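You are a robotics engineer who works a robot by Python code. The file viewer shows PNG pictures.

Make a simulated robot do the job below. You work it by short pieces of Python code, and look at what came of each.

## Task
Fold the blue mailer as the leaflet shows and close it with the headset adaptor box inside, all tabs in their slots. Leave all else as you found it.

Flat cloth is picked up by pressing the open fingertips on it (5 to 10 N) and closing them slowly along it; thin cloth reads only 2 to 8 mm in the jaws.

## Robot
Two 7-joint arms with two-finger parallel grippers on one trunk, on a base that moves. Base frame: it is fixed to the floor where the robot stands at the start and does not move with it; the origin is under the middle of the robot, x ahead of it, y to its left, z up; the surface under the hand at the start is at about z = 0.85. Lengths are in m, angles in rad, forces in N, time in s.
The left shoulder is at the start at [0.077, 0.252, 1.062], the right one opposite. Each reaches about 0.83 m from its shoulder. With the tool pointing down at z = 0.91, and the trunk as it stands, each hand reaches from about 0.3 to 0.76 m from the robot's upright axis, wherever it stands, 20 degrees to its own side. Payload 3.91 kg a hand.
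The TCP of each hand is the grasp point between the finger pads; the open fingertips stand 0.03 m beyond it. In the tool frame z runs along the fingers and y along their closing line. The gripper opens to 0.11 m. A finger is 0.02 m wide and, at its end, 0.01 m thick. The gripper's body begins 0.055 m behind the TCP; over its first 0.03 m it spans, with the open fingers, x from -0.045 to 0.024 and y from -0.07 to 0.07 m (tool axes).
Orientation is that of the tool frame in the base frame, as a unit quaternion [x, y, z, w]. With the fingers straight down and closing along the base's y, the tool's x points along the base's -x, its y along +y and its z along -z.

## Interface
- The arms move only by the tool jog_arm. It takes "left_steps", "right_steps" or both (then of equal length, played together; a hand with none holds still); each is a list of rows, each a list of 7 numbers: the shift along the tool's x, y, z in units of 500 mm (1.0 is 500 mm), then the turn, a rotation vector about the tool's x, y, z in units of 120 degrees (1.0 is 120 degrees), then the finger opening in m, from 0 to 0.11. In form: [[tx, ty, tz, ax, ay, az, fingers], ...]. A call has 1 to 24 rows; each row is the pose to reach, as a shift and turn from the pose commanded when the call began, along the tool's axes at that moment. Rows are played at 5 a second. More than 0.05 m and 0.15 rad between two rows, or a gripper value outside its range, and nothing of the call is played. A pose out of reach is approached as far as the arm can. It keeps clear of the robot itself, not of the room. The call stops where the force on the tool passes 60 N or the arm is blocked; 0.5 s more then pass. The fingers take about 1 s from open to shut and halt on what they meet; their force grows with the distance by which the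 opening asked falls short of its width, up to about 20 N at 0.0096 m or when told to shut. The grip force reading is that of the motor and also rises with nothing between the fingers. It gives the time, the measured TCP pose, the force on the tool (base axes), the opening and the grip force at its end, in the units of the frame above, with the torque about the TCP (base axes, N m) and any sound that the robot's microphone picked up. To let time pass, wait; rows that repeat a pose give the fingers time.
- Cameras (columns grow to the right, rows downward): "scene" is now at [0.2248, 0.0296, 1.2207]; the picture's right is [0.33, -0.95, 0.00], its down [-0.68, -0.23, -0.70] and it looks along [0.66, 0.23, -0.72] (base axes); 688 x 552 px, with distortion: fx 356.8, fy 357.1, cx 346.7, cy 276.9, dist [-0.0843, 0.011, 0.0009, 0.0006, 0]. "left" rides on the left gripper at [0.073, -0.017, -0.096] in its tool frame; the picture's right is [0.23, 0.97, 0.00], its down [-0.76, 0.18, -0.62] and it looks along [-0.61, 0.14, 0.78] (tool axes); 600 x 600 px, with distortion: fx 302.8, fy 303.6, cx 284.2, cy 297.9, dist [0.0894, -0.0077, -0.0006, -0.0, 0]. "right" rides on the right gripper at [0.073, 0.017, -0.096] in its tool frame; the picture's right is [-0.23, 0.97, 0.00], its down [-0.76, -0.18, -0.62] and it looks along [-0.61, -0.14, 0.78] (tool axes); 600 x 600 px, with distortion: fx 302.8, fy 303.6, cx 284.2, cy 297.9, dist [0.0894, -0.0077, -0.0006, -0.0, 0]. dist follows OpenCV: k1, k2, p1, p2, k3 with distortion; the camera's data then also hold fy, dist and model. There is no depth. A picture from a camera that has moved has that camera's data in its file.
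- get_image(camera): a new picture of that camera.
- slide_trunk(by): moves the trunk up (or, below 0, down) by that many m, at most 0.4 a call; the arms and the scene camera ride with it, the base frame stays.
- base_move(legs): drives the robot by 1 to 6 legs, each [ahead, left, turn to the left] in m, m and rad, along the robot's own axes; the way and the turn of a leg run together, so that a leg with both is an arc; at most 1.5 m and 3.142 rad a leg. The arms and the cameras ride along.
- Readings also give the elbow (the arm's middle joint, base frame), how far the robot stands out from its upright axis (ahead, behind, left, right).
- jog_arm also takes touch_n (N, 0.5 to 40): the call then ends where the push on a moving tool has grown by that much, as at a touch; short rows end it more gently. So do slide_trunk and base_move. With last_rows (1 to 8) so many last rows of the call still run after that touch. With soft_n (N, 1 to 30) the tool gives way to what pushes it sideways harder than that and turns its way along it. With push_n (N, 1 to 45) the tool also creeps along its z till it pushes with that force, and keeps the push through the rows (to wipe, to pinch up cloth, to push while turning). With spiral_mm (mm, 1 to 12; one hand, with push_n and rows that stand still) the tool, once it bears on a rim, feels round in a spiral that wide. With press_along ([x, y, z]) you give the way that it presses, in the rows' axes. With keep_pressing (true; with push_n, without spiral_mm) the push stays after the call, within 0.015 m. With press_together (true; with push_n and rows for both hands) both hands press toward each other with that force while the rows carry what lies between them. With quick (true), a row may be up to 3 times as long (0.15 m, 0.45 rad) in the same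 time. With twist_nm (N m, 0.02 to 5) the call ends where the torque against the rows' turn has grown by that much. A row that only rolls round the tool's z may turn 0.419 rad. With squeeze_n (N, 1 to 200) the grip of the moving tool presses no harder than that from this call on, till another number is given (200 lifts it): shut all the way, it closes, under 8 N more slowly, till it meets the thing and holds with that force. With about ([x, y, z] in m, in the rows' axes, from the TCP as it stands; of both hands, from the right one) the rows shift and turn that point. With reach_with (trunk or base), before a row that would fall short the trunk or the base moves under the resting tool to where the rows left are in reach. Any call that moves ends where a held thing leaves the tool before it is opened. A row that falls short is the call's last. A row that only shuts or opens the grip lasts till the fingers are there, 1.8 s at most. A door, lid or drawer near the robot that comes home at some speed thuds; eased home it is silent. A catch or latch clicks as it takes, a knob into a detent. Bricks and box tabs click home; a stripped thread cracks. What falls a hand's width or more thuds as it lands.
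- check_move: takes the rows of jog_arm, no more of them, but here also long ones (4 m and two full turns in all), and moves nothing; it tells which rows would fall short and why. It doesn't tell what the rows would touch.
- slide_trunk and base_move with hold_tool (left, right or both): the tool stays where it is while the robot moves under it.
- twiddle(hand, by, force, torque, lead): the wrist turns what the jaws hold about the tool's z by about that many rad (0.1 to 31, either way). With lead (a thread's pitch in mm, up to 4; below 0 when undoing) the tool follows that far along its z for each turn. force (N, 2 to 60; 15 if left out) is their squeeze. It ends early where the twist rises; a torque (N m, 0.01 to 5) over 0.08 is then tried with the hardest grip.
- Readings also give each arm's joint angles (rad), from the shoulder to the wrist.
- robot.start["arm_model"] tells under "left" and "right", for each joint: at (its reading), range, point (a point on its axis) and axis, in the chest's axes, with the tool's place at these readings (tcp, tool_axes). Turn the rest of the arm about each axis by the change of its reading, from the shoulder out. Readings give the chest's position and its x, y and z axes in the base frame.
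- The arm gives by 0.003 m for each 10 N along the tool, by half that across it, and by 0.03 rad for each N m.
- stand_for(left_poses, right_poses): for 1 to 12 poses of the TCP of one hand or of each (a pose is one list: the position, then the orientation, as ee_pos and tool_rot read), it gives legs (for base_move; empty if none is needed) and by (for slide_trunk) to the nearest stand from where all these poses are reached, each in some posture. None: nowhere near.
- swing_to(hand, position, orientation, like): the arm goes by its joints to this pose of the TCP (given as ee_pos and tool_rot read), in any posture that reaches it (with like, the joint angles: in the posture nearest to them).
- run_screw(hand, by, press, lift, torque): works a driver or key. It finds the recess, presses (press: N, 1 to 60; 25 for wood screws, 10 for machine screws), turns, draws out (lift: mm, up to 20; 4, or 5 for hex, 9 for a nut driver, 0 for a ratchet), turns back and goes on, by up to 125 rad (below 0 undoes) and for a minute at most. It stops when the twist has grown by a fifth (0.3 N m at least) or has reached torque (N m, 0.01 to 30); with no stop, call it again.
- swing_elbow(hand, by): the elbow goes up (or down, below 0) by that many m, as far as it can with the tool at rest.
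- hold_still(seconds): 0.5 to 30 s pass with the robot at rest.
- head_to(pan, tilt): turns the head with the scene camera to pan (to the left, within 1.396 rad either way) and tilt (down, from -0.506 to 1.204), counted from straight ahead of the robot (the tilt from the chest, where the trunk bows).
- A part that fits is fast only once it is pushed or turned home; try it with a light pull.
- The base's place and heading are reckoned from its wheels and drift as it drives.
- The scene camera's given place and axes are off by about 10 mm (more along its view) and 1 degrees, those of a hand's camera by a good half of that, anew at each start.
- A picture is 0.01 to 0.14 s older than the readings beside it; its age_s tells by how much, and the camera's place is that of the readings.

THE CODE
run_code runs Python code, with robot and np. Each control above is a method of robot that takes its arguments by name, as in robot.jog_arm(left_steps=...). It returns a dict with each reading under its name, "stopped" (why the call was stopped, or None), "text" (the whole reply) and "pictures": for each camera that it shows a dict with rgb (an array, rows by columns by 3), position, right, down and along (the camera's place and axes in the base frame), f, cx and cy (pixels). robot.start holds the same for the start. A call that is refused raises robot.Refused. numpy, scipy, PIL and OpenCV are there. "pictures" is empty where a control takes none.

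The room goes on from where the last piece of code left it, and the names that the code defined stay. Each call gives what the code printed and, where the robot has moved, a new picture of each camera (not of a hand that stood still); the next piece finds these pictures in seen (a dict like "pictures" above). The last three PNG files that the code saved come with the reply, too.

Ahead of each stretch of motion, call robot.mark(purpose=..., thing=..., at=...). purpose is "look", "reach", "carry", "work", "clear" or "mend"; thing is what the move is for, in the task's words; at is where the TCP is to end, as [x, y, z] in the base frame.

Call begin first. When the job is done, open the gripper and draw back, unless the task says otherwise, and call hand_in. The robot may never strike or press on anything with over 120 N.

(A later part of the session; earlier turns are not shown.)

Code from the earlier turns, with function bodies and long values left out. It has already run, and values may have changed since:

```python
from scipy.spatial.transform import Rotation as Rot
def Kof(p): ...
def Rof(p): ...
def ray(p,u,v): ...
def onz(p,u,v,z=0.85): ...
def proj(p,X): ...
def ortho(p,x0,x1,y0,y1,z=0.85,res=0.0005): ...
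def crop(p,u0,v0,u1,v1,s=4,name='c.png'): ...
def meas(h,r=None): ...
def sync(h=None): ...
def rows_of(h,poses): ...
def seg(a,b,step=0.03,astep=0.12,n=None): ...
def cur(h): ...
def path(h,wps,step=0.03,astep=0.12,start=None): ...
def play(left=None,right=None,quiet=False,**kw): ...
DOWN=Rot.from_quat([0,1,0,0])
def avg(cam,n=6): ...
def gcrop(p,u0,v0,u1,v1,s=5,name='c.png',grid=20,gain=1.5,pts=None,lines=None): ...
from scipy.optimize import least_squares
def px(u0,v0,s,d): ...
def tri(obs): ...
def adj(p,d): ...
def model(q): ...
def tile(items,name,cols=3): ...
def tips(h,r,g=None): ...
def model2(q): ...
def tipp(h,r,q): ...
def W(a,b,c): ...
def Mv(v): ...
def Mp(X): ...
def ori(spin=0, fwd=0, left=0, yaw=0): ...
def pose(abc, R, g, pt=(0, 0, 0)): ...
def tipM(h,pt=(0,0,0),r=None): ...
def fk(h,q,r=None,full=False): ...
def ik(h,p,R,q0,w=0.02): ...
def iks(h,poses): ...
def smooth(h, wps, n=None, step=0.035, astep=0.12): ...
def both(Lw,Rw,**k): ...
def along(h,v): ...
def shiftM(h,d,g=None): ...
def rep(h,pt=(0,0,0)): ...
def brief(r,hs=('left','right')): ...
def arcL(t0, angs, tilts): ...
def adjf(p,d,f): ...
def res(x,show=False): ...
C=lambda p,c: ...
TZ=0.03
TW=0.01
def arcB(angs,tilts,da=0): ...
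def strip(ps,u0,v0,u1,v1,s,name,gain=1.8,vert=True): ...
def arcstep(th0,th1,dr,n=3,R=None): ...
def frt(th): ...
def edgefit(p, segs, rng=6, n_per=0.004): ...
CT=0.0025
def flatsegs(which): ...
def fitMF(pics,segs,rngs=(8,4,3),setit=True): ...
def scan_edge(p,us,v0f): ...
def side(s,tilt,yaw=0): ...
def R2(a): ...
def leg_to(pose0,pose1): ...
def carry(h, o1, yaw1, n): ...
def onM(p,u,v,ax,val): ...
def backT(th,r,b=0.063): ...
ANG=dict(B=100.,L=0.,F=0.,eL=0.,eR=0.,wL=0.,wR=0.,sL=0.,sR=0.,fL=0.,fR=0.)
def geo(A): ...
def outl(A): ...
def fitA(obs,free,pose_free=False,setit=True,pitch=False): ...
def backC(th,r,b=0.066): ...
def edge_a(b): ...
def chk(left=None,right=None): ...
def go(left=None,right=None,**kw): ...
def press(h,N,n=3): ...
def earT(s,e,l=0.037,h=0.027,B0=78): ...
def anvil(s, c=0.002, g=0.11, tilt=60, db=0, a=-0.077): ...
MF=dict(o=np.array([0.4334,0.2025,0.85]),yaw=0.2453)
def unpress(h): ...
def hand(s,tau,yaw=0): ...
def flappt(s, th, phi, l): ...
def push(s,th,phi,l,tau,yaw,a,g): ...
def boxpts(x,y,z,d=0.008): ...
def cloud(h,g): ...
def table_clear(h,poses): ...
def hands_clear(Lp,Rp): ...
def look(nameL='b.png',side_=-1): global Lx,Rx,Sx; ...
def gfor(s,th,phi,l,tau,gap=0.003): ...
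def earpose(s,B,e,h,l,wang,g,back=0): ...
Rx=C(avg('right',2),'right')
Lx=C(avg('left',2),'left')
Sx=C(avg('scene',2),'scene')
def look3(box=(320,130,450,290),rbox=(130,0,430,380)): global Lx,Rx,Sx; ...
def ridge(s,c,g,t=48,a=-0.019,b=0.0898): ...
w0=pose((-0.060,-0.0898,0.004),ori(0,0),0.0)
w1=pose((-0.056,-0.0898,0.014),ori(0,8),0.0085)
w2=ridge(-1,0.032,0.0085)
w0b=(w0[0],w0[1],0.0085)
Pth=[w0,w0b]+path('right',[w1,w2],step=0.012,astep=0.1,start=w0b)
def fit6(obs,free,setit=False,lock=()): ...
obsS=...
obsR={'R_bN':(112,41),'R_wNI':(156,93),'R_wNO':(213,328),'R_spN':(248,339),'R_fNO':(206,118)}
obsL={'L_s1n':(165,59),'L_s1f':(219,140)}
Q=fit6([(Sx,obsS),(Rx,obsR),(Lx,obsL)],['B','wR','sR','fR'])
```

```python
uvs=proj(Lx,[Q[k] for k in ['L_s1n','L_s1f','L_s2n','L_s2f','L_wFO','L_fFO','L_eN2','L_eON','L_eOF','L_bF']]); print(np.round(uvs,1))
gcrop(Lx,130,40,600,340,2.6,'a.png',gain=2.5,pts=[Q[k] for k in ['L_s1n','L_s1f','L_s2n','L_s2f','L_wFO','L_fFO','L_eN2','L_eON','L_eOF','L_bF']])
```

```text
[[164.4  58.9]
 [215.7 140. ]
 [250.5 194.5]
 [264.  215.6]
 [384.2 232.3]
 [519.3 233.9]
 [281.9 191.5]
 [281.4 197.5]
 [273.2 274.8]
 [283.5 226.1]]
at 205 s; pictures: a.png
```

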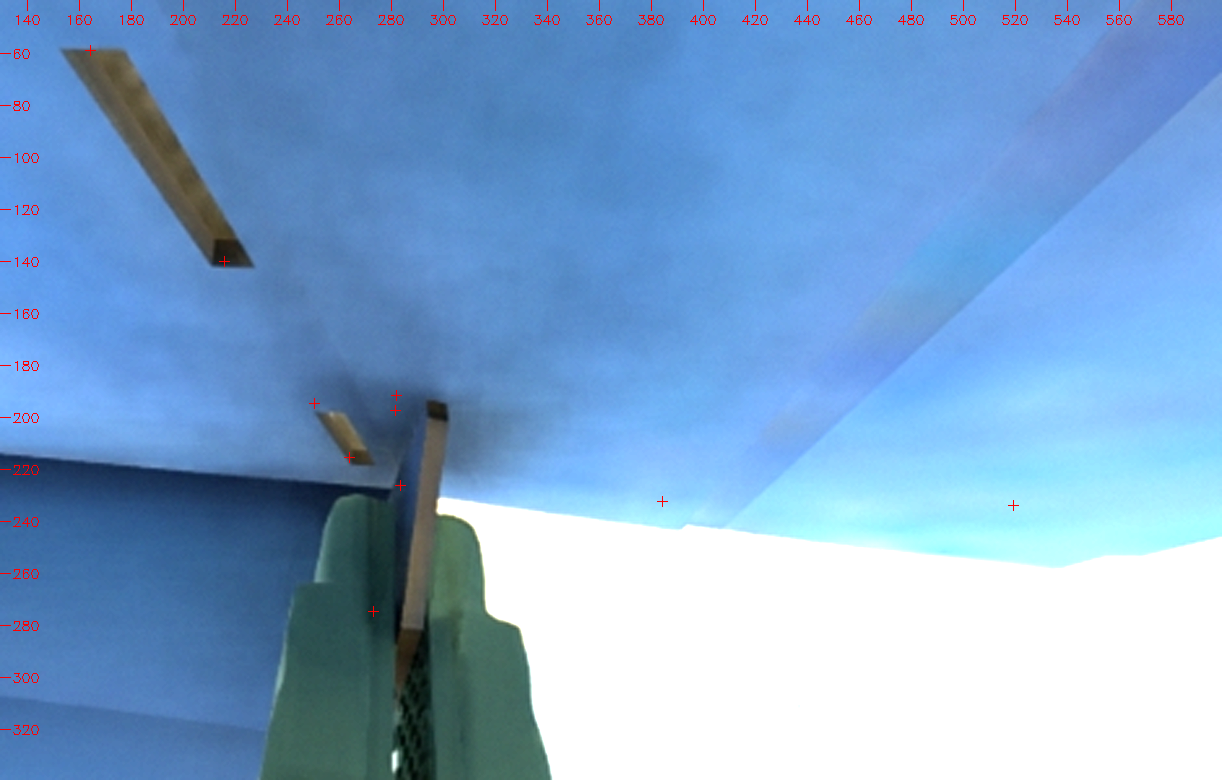

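```python
obsL={'L_s1n':(165,57),'L_s1f':(219,137),'L_s2n':(256.5,196),'L_s2f':(268.5,215.5),'L_wFO':(390,242),'L_fFO':(536,256),'L_eON':(298,200.5),'L_eOF':(288,281)}
oldMF=dict(MF); 
Q=fit6([(Sx,obsS),(Rx,obsR),(Lx,obsL)],['B','wR','sR','fR','eL','wL'])
for k in ['R_bN','R_bF','L_bN','L_bF','R_spN','R_spF','R_t1n','R_s1n']: print(k,np.round(Mp(Q[k])*1000,1))
# the mailer's frame as it stands now
ex=(Q['L_bF']+Q['R_bF']-Q['L_bN']-Q['R_bN']); ex/=np.linalg.norm(ex); ey=Q['L_bF']-Q['R_bF']; ey/=np.linalg.norm(ey); Rm=Rot.from_matrix(np.c_[ex,ey,np.cross(ex,ey)]); om=(Q['L_bF']+Q['R_bF'])/2-Rm.apply([0,0,CT])
for h in ('left','right'):
    p,R=meas(h); print(h,np.round(Rm.inv().apply(p+R.apply([0,0,TZ])-om)*1000,1),np.round((Rm.inv()*R*DOWN.inv()).as_euler('zxy',degrees=True),1))
```

```text
{'B': 91.6, 'wR': 90.3, 'sR': 55.8, 'fR': 122.4, 'eL': 73.2, 'wL': 4.4, 'da': 17.4, 'db': 5.1, 'dc': 7.7, 'yaw': 7.0, 'pitch': -0.7, 'roll': -3.9} res [-1.5 -0.7 -0.8 -0.4 -0.3 -0.4 -1.  -0.6 -0.4 -0.5 -1.  -0.1 -0.8 -0.2 -1.   0.4 -2.3  0.9 -0.9 -0.2 -1.2 -0.4 -0.4 -0.   3.8 -0.5  1.4 -6.7  1.6
  1.3 -1.5 -1.2  0.3  0.7 -8.1 -0.8 -4.1  3.3 -3.6 -1.  -1.1  0.3  0.3 -0.5 -4.7 -0.1 -0.3  0.4  0.2 -0.2]
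R_bN [-105.1 -104.5   15.1]
R_bF [ 28.7 -88.   16.6]
L_bN [-127.8   82.1    2.2]
L_bF [ 5.9 98.5  3.8]
R_spN [-92.6 -94.   71. ]
R_spF [ 23.8 -79.8  72.4]
R_t1n [-76.  -94.2  17.2]
R_s1n [-79.3 -93.8  14.9]
left [-22.6  95.4  18.6] [-14.3 -11.6 -48.2]
right [-48.5 -89.7  19.8] [ -7.7  -1.5 -46.6]
at 205 s; pictures: none, as the robot has not moved
```

```python
MF['o']=MF['o']+Rot.from_euler('z',MF['yaw']).apply([0.0155,0.003,0]); MF['yaw']+=np.radians(6.5)
ANG.update(B=89,wR=90,sR=56,fR=122,eL=78,wL=0)
Lt=earpose(1,89,78,0.015,0.0225,52,0.0); Rt=ridge(-1,0.0215,0.0085,t=51,a=-0.046)
print('left moves',np.round(Mv(Lt[0]-cur('left')[0])*1000,1),'right moves',np.round(Mv(Rt[0]-cur('right')[0])*1000,1))
print(hands_clear([Lt],[Rt]),table_clear('right',[Rt]))
robot.mark(purpose='mend',thing="blue mailer",at=[float(x) for x in Rt[0]])
r=go(left=seg(cur('left'),Lt,n=5),right=seg(cur('right'),Rt,n=5))
look3()
gcrop(Sx,170,15,430,290,4,'a.png',gain=2.0,lines=outl(ANG))
gcrop(Rx,90,0,420,400,2.8,'b.png',gain=2.2)
```

```text
left moves [ 1.8 -2.4 -1. ] right moves [ -2.4  -4.  -11.7]
[0.054] {'fingers': (0.0137, 0), 'body': (0.0552, 0), 'cam': (0.0737, 0)}
left tip mm [-20.7  94.7  18.4] err [ 1.2 -0.3  0.7] aerr [0.003 0.007 0.   ] F [-1.6 -0.8  2.1] T [ 0.08  0.27 -0.01] open 0.0026 gf 19.6
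right tip mm [-46.5 -88.5  21.6] err [-0.4  1.3  0.2] aerr [ 0.002  0.003 -0.003] F [ 1.4 -1.4  0.9] T [-0.04 -0.02 -0.03] open 0.0097 gf 2.8
  t 206.6 []
at 207 s; pictures: scene, right, left, a.png, b.png
```

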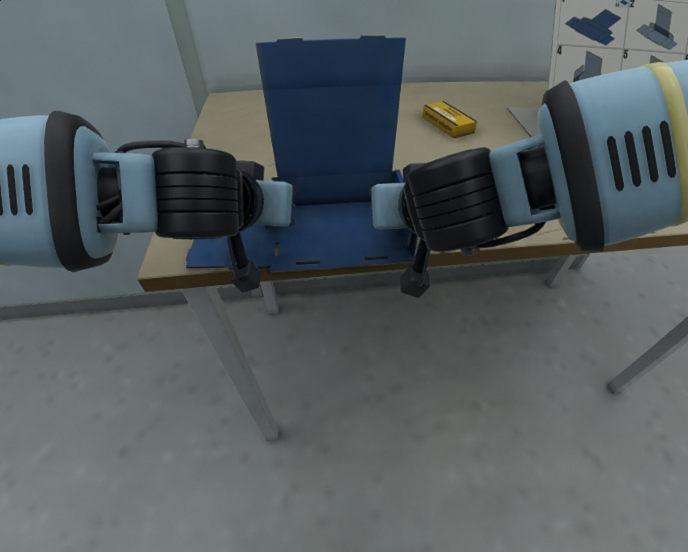

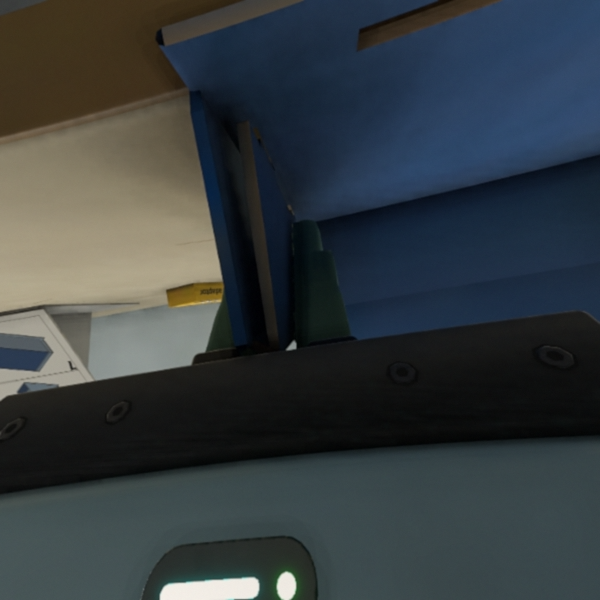

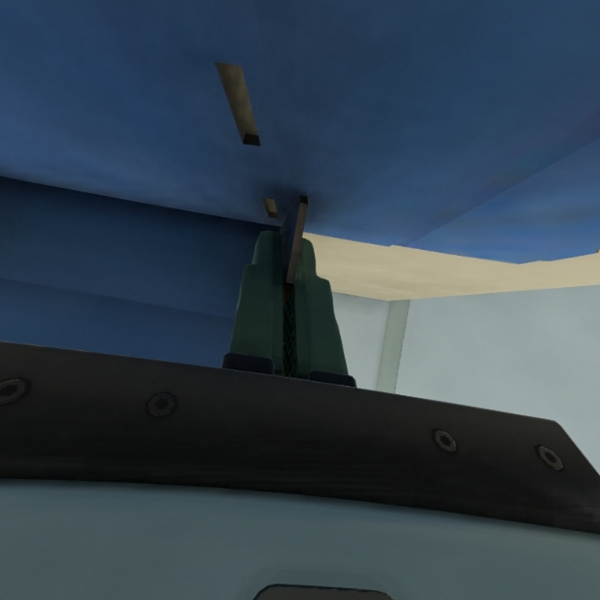

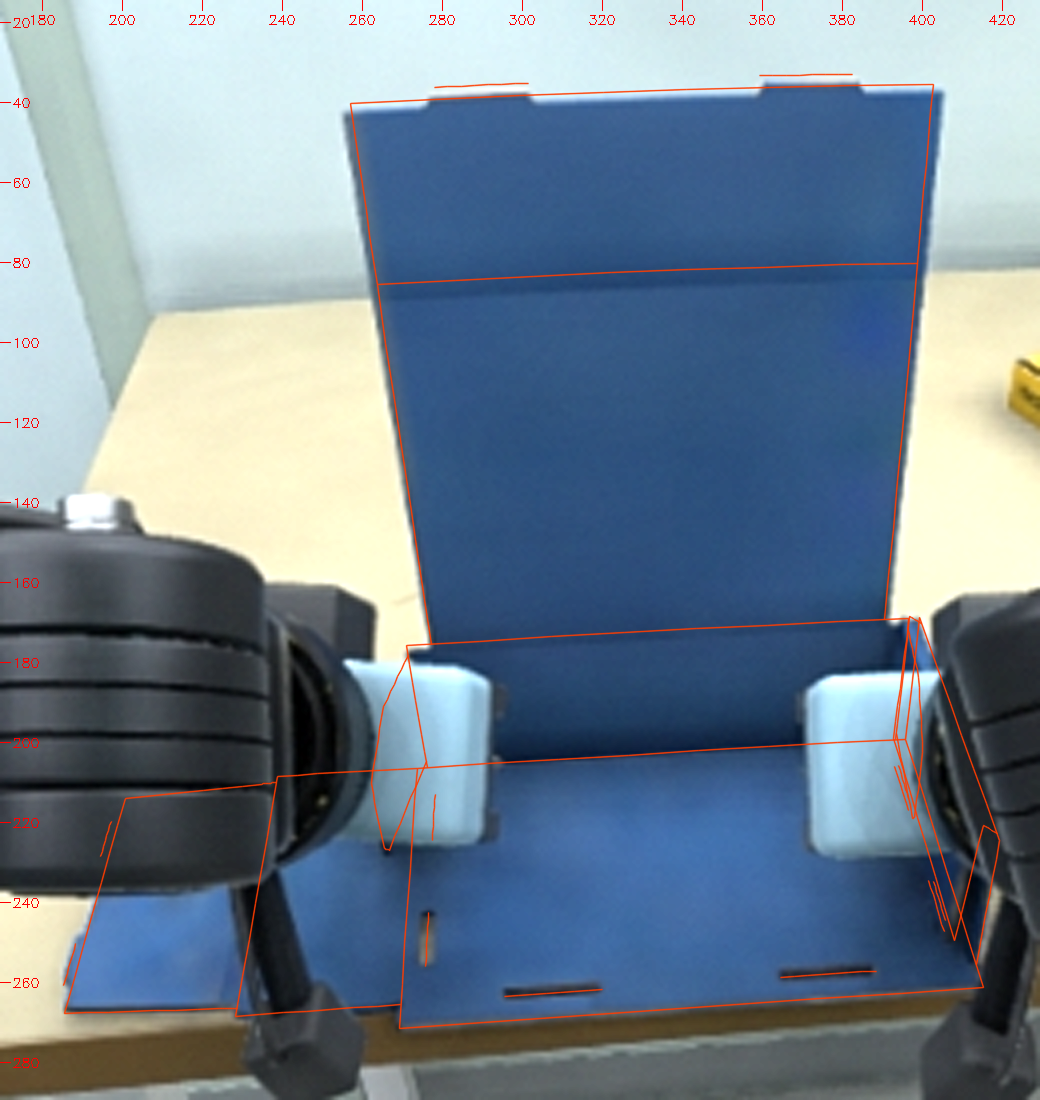

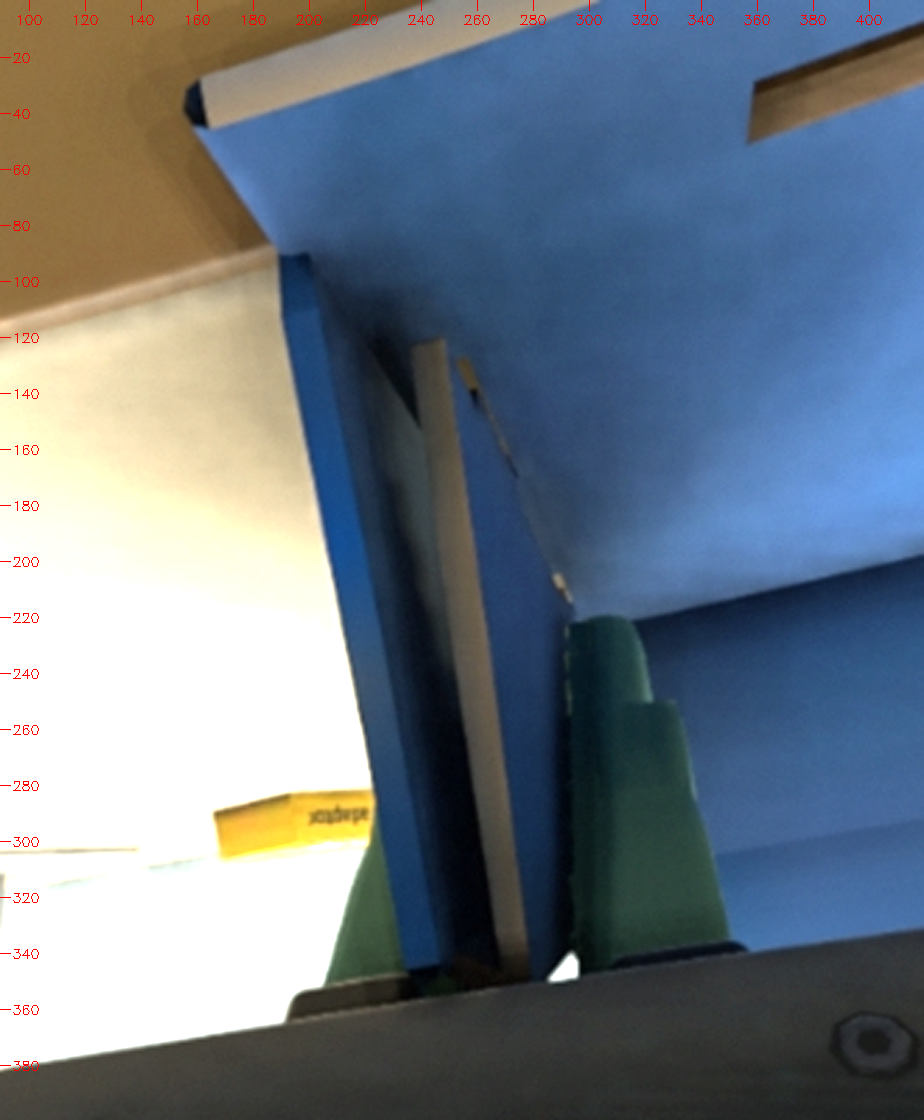

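```python
c0=cur('right'); tgt=shiftM('right',(0,0.0005,-0.014))
robot.mark(purpose='work',thing="right inner flap's tabs",at=[float(x) for x in c0[0]-[0,0,0.007]])
r=go(right=seg(c0,tgt,n=5))
rep('left')
look3()
gcrop(Rx,150,0,420,400,2.8,'b.png',gain=2.2)
```

```text
right tip mm [-47.9 -88.8  15. ] err [-1.7  0.5  7.7] aerr [ 0.003  0.009 -0.003] F [-3.3 -1.8 14.8] T [-0.06  0.42  0.  ] open 0.0098 gf 2.5
  t 207.9 []
left tip [-21.6  95.5  20.2] F(M) [-1.1 -1.   0.7] T(M) [ 0.13  0.21 -0.04] open 0.0026
at 208 s; pictures: scene, right, a.png, b.png
```

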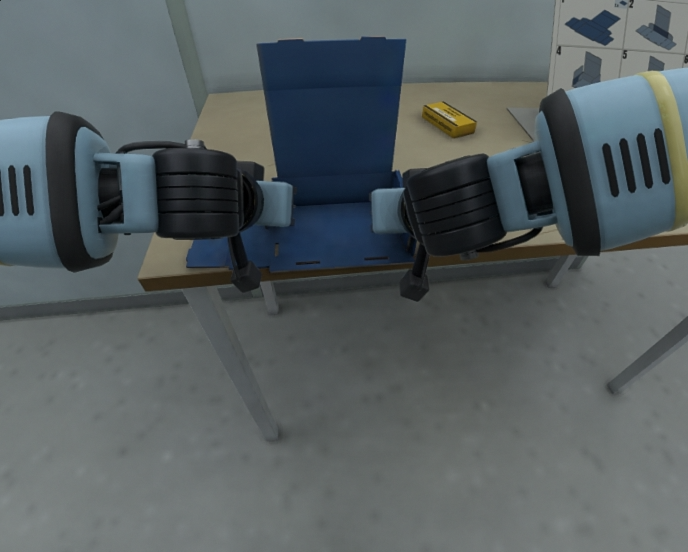

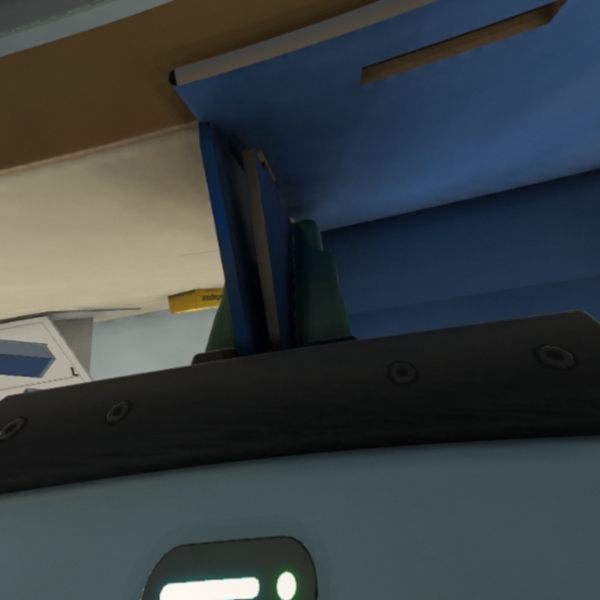

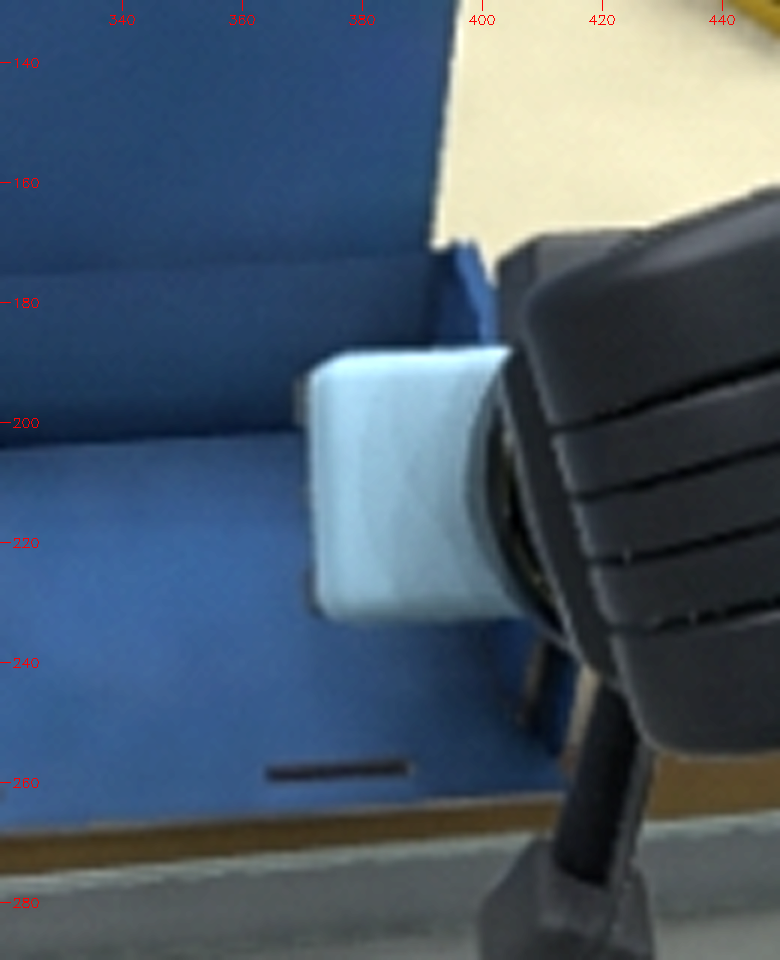

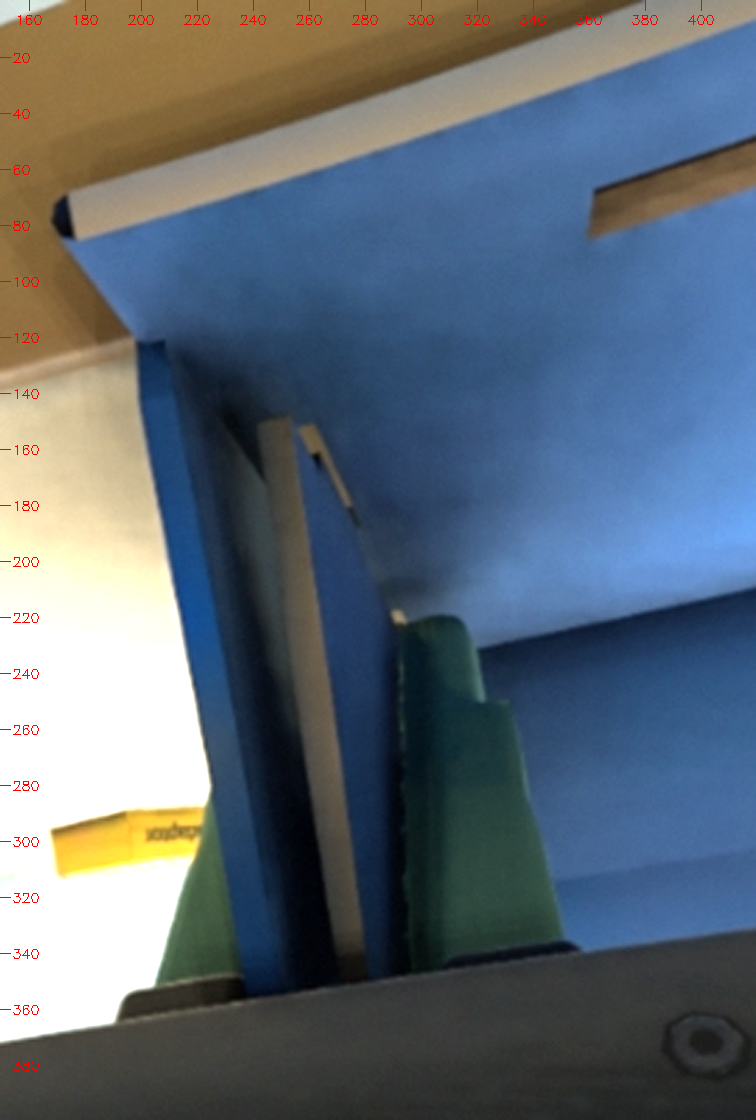

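```python
print([round(edge_a(b),4) for b in (-0.09,0,0.07,0.2)])
c0=cur('left')
lw0=(c0[0],c0[1],0.022)
lw1=pose((-0.074,0.104,0.036),ori(0,54,0,-6),0.035)
lw2=pose((-0.088,0.072,0.014),ori(0,56),0.11,(TW,0,0))
lw3=pose((-0.088,0.070,0.0035),ori(0,56),0.11,(TW,0,0))
Lp=[lw0]+path('left',[lw1],step=0.018,start=lw0); Lp+=seg(lw1,lw2,n=4)+[lw3]
Rr=shiftM('right',(0,0,0.005))
Rf=ridge(-1,0.034,0.0085,t=48,a=-0.020)
print(hands_clear(Lp,[Rr]),hands_clear([lw3],[Rf]),table_clear('left',Lp),chk(Lp,[Rr]))
robot.mark(purpose='reach',thing="mailer's base",at=[float(x) for x in lw3[0]])
r=go(left=Lp,right=[Rr])
r=press('left',20)
rep('right')
look3()
gcrop(Sx,170,15,430,290,4,'a.png',gain=2.0,lines=outl(ANG))
gcrop(Rx,150,0,420,400,2.8,'b.png',gain=2.2)
```

```text
[np.float64(-0.1196), np.float64(-0.1217), np.float64(-0.1233), np.float64(-0.1263)]
[0.054 0.053 0.054 0.055 0.055 0.046 0.036 0.027 0.017 0.015] [0.024] {'fingers': (0.0035, 9), 'body': (0.0509, 0), 'cam': (0.0467, 0)} True
left tip mm [-81.7  70.4  14.4] err [0.8 0.3 2.7] aerr [0.005 0.005 0.   ] F [ 0.1 -0.   0.9] T [-0.01  0.01  0.  ] open 0.1097 gf 0.0
right tip mm [-47.3 -88.6  14.4] err [-1.   0.6  2.2] aerr [0.003 0.014 0.001] F [-1.5  0.2  4.7] T [-0.07  0.28  0.04] open 0.0096 gf 3.0
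  t 210.3 []
left tip mm [-82.7  69.6  11.3] err [-0.6 -0.5 -1. ] aerr [-0.001 -0.02   0.003] F [-0.9 -0.4 18.8] T [ 0.04 -0.36  0.03] open 0.1097 gf 0.0
  t 211.3 []
right tip [-47.3 -88.8  14.6] F(M) [ 0.6 -0.1  4.2] T(M) [0.01 0.25 0.03] open 0.0096
at 211 s; pictures: scene, left, a.png, b.png
```

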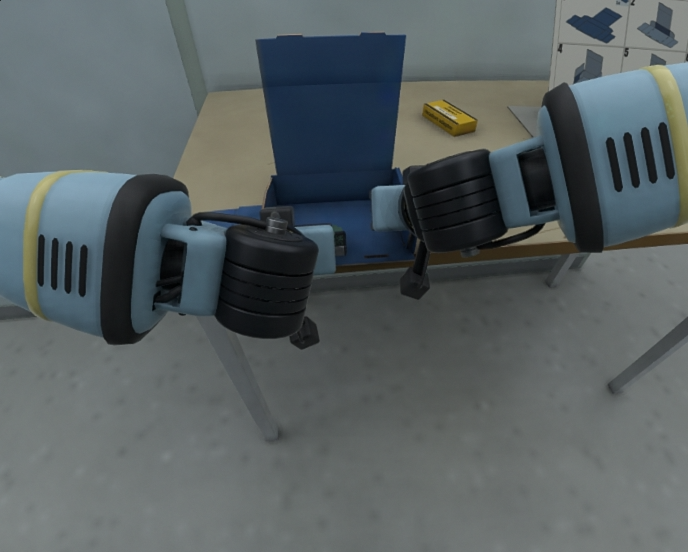

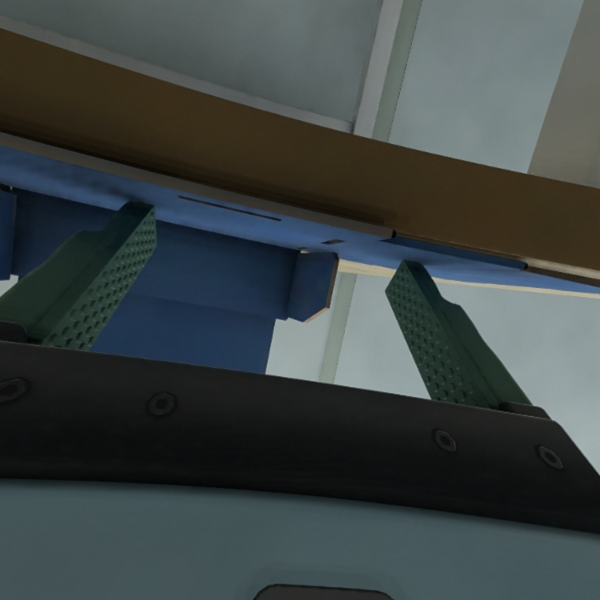

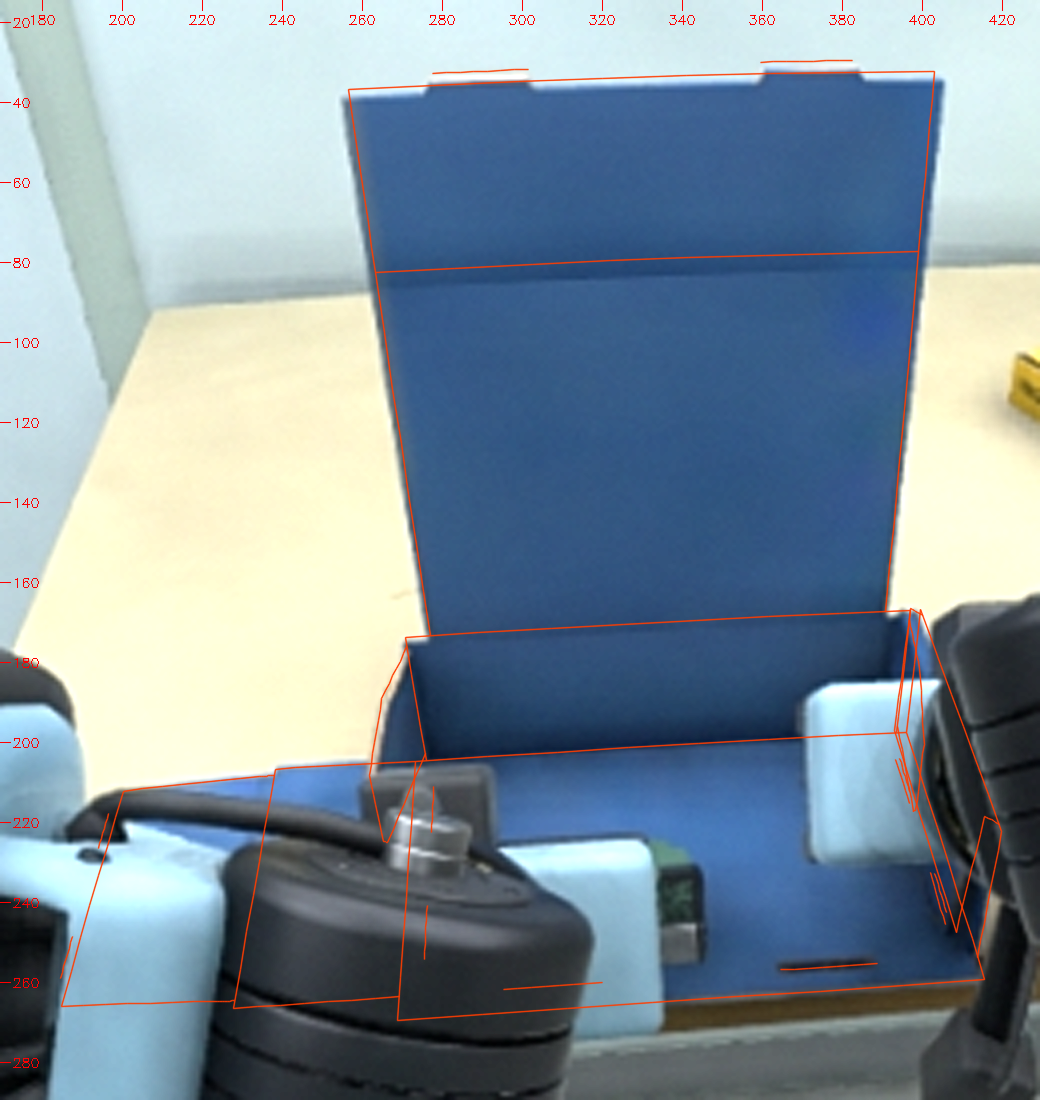

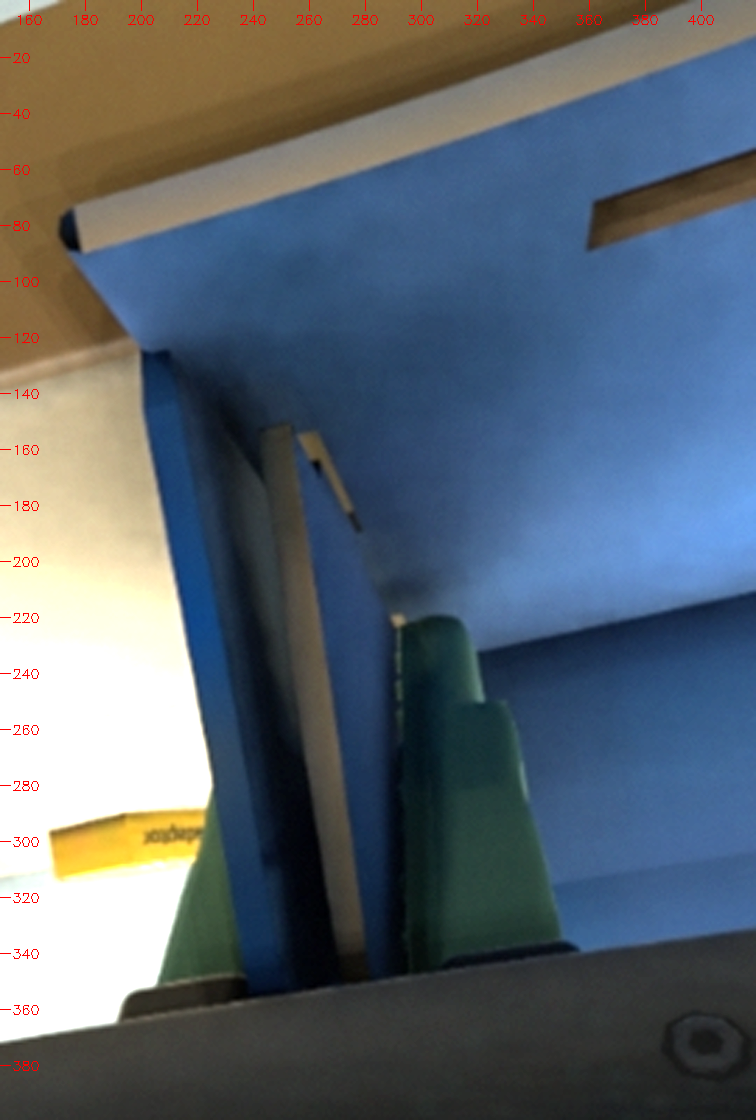

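```python
w1=ridge(-1,0.026,0.0085,t=46,a=-0.045,b=0.0893); w2=ridge(-1,0.0245,0.0085,t=44,a=-0.026,b=0.0893)
print(hands_clear([cur('left')],[w1,w2]))
robot.mark(purpose='work',thing="right inner flap's tabs",at=[float(x) for x in w2[0]-[0,0,0.008]])
r=go(right=path('right',[w1,w2],step=0.008))
rep('left')
look3()
gcrop(Sx,170,15,430,290,4,'a.png',gain=2.0,lines=outl(ANG))
gcrop(Rx,150,0,420,400,2.8,'b.png',gain=2.2)
```

```text
[0.015 0.023]
right tip mm [-29.2 -86.4  25.5] err [-3.1  2.4  1.1] aerr [0.013 0.004 0.011] F [-5.1  2.8 -1.2] T [0.14 0.1  0.34] open 0.0111 gf 6.7
  t 212.7 []
left tip [-82.9  69.2  11.3] F(M) [ 1.6  0.6 20.5] T(M) [ 0.03 -0.41  0.  ] open 0.1097
at 213 s; pictures: scene, right, a.png, b.png
```

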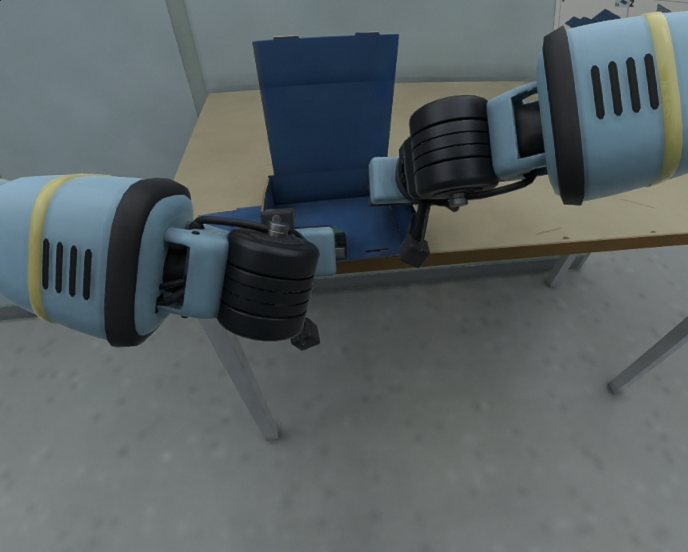

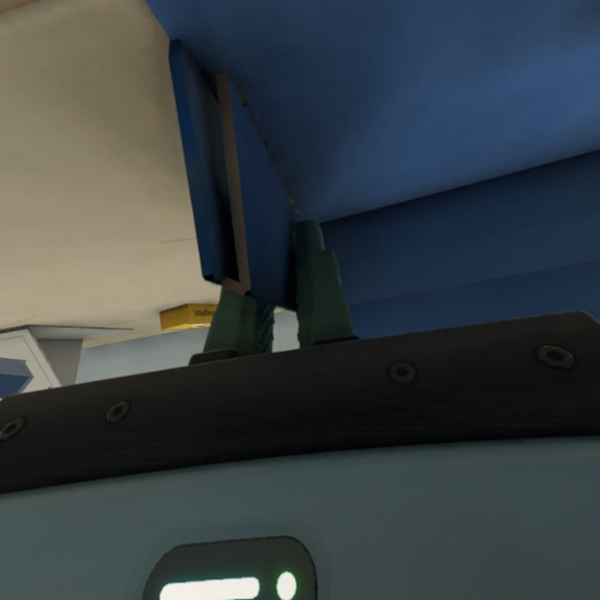

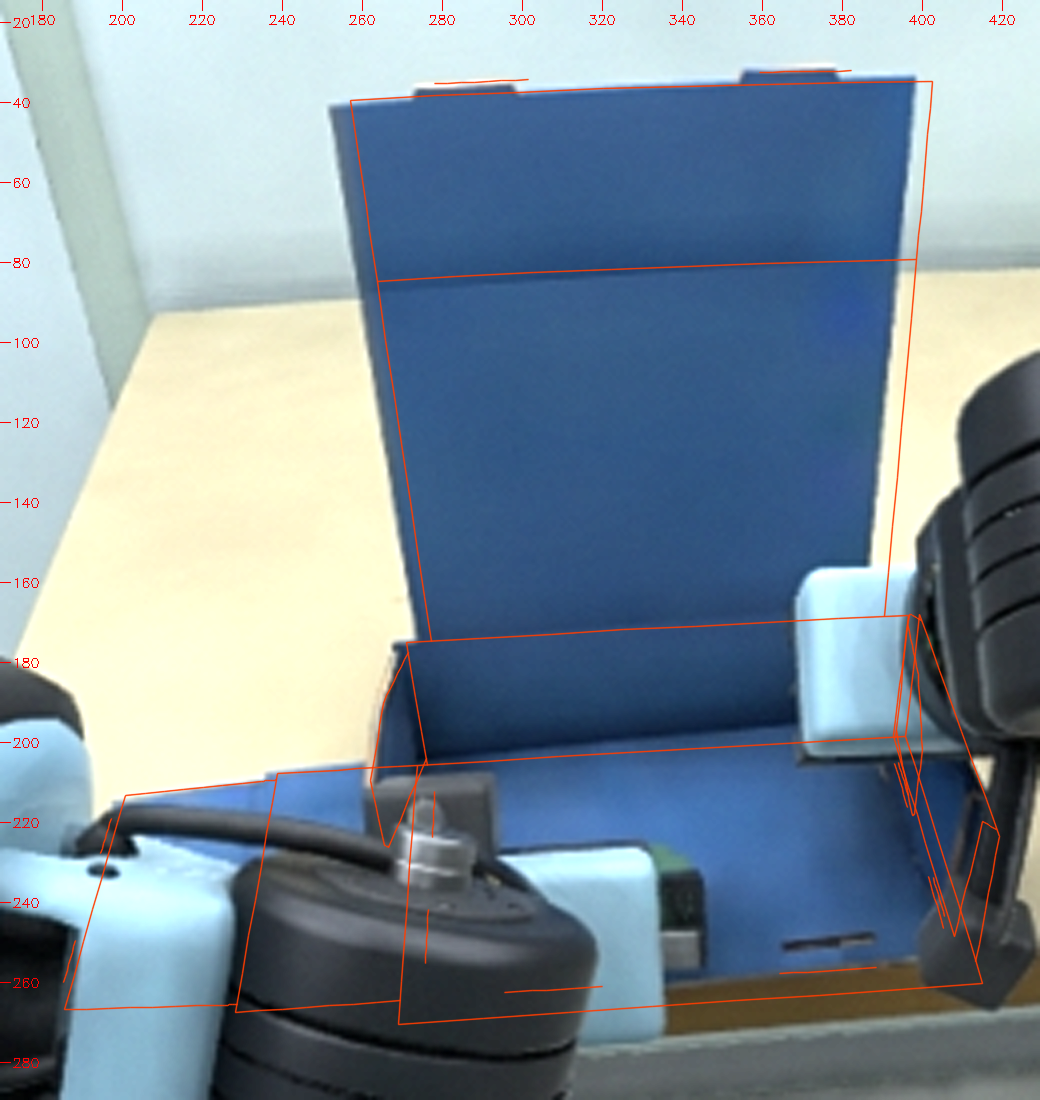

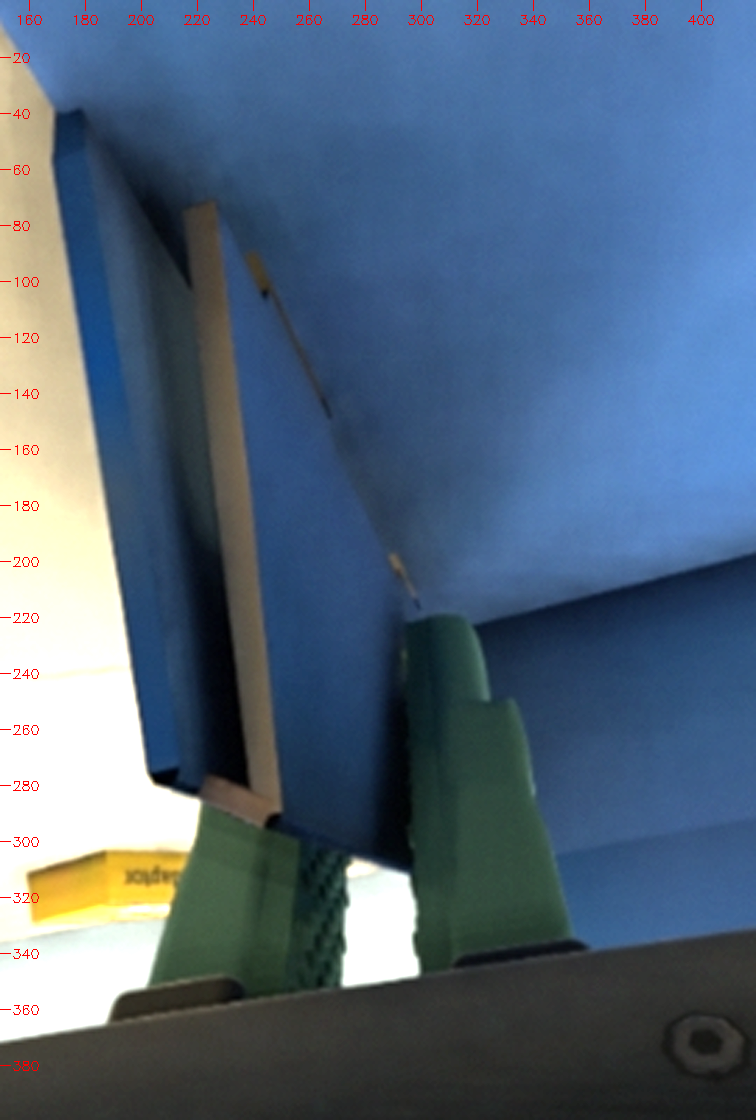

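```python
obsS={'R_fsi':(365,251),'R_fso':(388.5,248.3),'L_lF':(252,40.8),'R_lF':(398.3,33.5),'L_sh':(268,175.3),'L_lr':(274,174.7),'L_wFO':(236,207.3)}
obsR={'R_wNI':(173,41),'R_wNO':(208,277),'R_spN':(247,293),'R_fNO':(221,73)}
Q=fit6([(Sx,obsS),(Rx,obsR)],['B','wR','sR','fR'])
def relto(Q,h,pt=(0,0,0)):
    ex=(Q['L_bF']+Q['R_bF']-Q['L_bN']-Q['R_bN']); ex/=np.linalg.norm(ex); ey=Q['L_bF']-Q['R_bF']; ey/=np.linalg.norm(ey); Rm=Rot.from_matrix(np.c_[ex,ey,np.cross(ex,ey)]); om=(Q['L_bF']+Q['R_bF'])/2-Rm.apply([0,0,CT])
    p,R=meas(h); return np.round(Rm.inv().apply(p+R.apply(np.array(pt)+[0,0,TZ])-om)*1000,1)
print(relto(Q,'right'),relto(Q,'right',(0.0295,0,-0.085)),relto(Q,'right',(0.024,0,-0.085)))
p,R=meas('right')
for k in ['R_spN','R_wNO']: print(k,np.round(R.inv().apply(Q[k]-p)*1000,1),np.round(Mp(Q[k])*1000,1))
```

```text
{'B': 92.6, 'wR': 91.0, 'sR': 63.6, 'fR': 113.6, 'da': 12.5, 'db': 6.1, 'dc': 0.3, 'yaw': 3.6, 'pitch': -0.1, 'roll': 0.0} res [-0.6 -0.9 -0.9 -0.7 -0.2  0.7 -0.9  0.7 -0.8 -1.3 -0.5 -1.3 -0.7 -0.6 -1.7 -1.4  3.1  1.8 -3.4 -4.7  0.4  2.1]
[-47.4 -89.7  25.3] [-127.3  -86.    66.5] [-123.3  -86.2   70.3]
R_spN [ 30.3  -1.9 -44.1] [-102.3  -89.5   58.1]
R_wNO [ 34.5  -7.3 -44.8] [-105.8  -94.9   55.6]
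at 213 s; pictures: none, as the robot has not moved
```

```python
Q=fit6([(Sx,obsS),(Rx,obsR)],['B','wR','sR','fR'],setit=True,lock=(2,4,5))
unpress('left')
r=press('left',38)
w1=ridge(-1,0.026,0.0118,t=44,a=-0.047,b=0.0893); w2=ridge(-1,0.0235,0.0118,t=44,a=-0.024,b=0.0893)
print(np.round(Mv(w1[0]-cur('right')[0])*1000,1),hands_clear([cur('left')],[w1,w2]))
robot.mark(purpose='work',thing="right inner flap's tabs",at=[float(x) for x in w2[0]-[0,0,0.008]])
r=go(right=[w1]+seg(w1,w2,n=5))
rep('left')
look3()
gcrop(Sx,170,15,430,290,4,'a.png',gain=2.0,lines=outl(ANG))
gcrop(Rx,130,0,420,400,2.8,'b.png',gain=2.2)
```

```text
{'B': 92.5, 'wR': 90.9, 'sR': 63.7, 'fR': 113.5, 'da': 12.6, 'db': 6.0, 'dc': 0.0, 'yaw': 3.6, 'pitch': -0.0, 'roll': 0.0} res [-0.6 -0.9 -0.9 -0.7 -0.1  0.8 -1.2  0.7 -0.7 -1.2 -0.5 -1.2 -0.6 -0.5 -1.6 -1.4  3.2  2.  -3.4 -4.6  0.4  2.1]
left tip mm [-90.6  68.4  11. ] err [ 0.3 -0.7  9.8] aerr [-0.001 -0.048  0.004] F [-0.  -0.8 37. ] T [ 0.31 -0.79 -0.07] open 0.1097 gf 0.0
  t 213.5 []
[-2.6  2.1  1.5] [0.023 0.034]
right tip mm [-26.2 -87.3  25.6] err [-2.1  1.9  2.2] aerr [ 0.008  0.004 -0.002] F [-2.1  2.6  0.3] T [0.05 0.03 0.03] open 0.0124 gf 0.8
  t 215.1 []
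left tip [-90.7  68.4  11. ] F(M) [ 0.5  0.1 36.5] T(M) [ 0.2  -0.77  0.03] open 0.1097
at 215 s; pictures: scene, right, a.png, b.png
```

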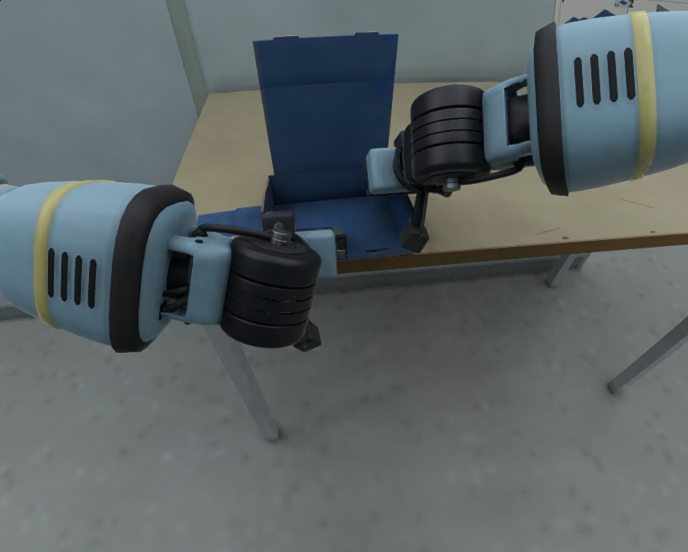

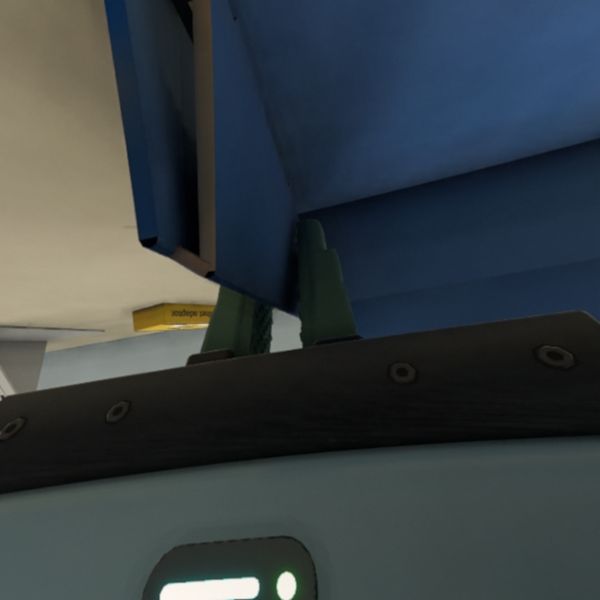

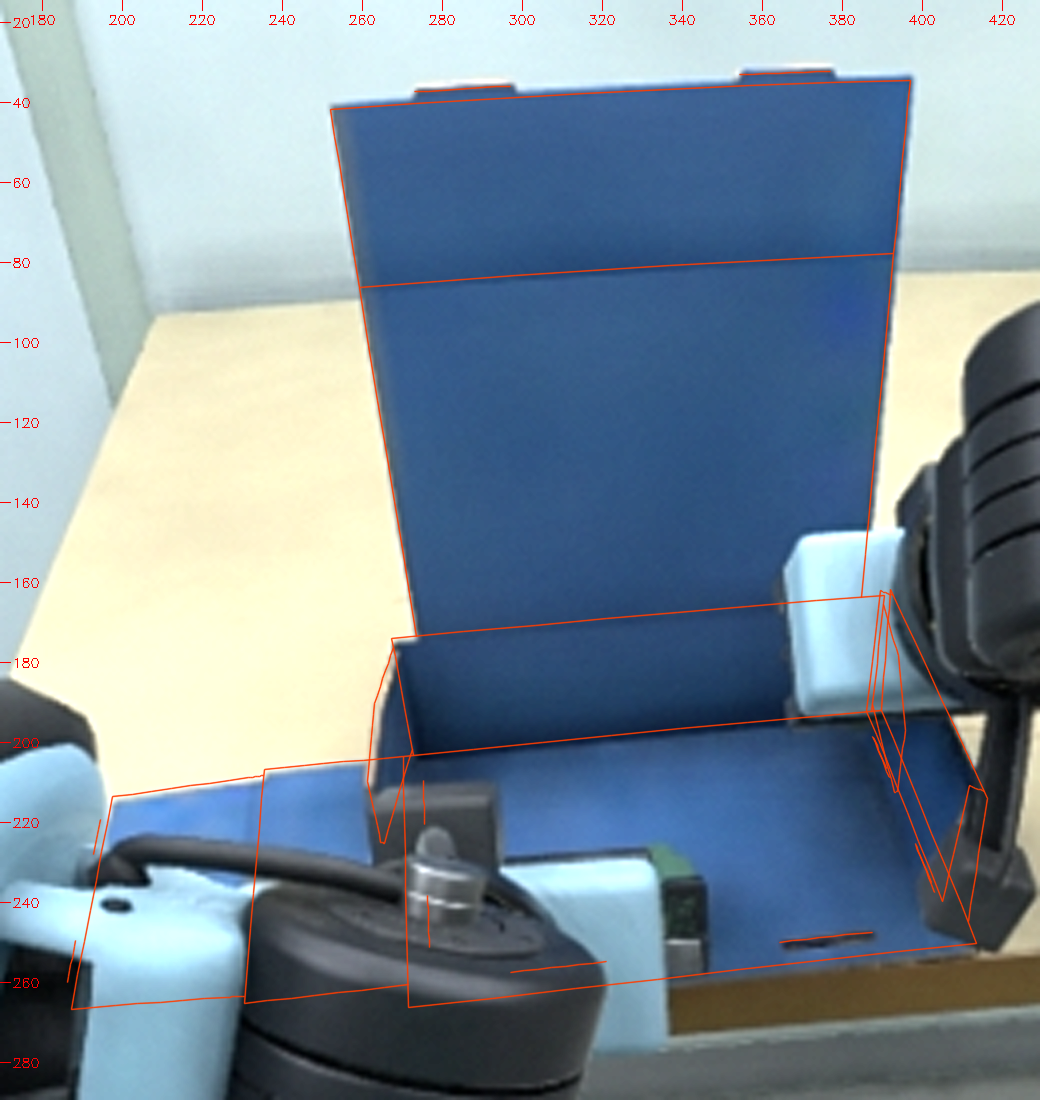

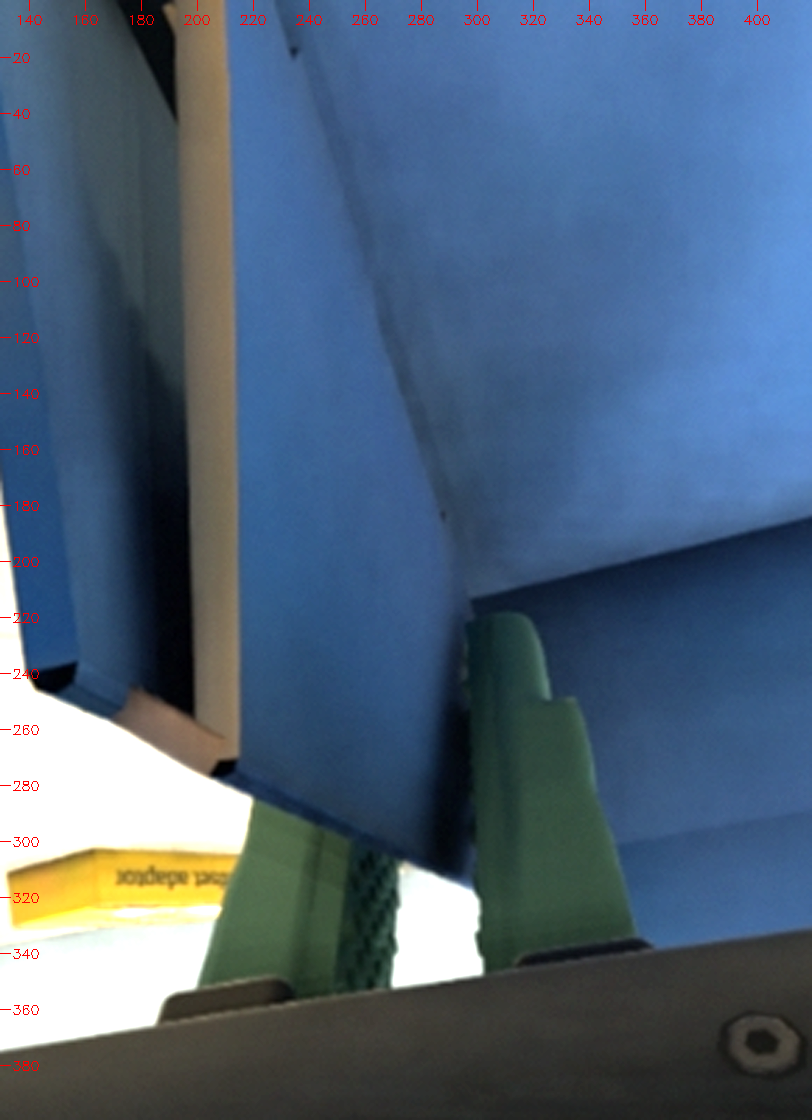

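```python
w3=ridge(-1,0.021,0.006,t=44,a=-0.025,b=0.0900); w4=ridge(-1,0.004,0.006,t=44,a=-0.025,b=0.0900)
r=go(right=[w3,w3,w3]+seg(w3,w4,n=5))
rep('left')
look3()
gcrop(Sx,170,15,430,290,4,'a.png',gain=2.0,lines=outl(ANG))
gcrop(Rx,130,0,420,400,2.8,'b.png',gain=2.2)
```

```text
right tip mm [-26.7 -89.5  14.5] err [-1.8  0.5 10.3] aerr [-0.001 -0.008 -0.   ] F [-1.4  0.9 14.8] T [-0.06  0.14  0.08] open 0.009 gf 8.2
  t 217.1 []
left tip [-91.   68.4  11. ] F(M) [ 1.2  0.1 36.9] T(M) [ 0.2  -0.79 -0.01] open 0.1097
at 217 s; pictures: scene, right, a.png, b.png
```

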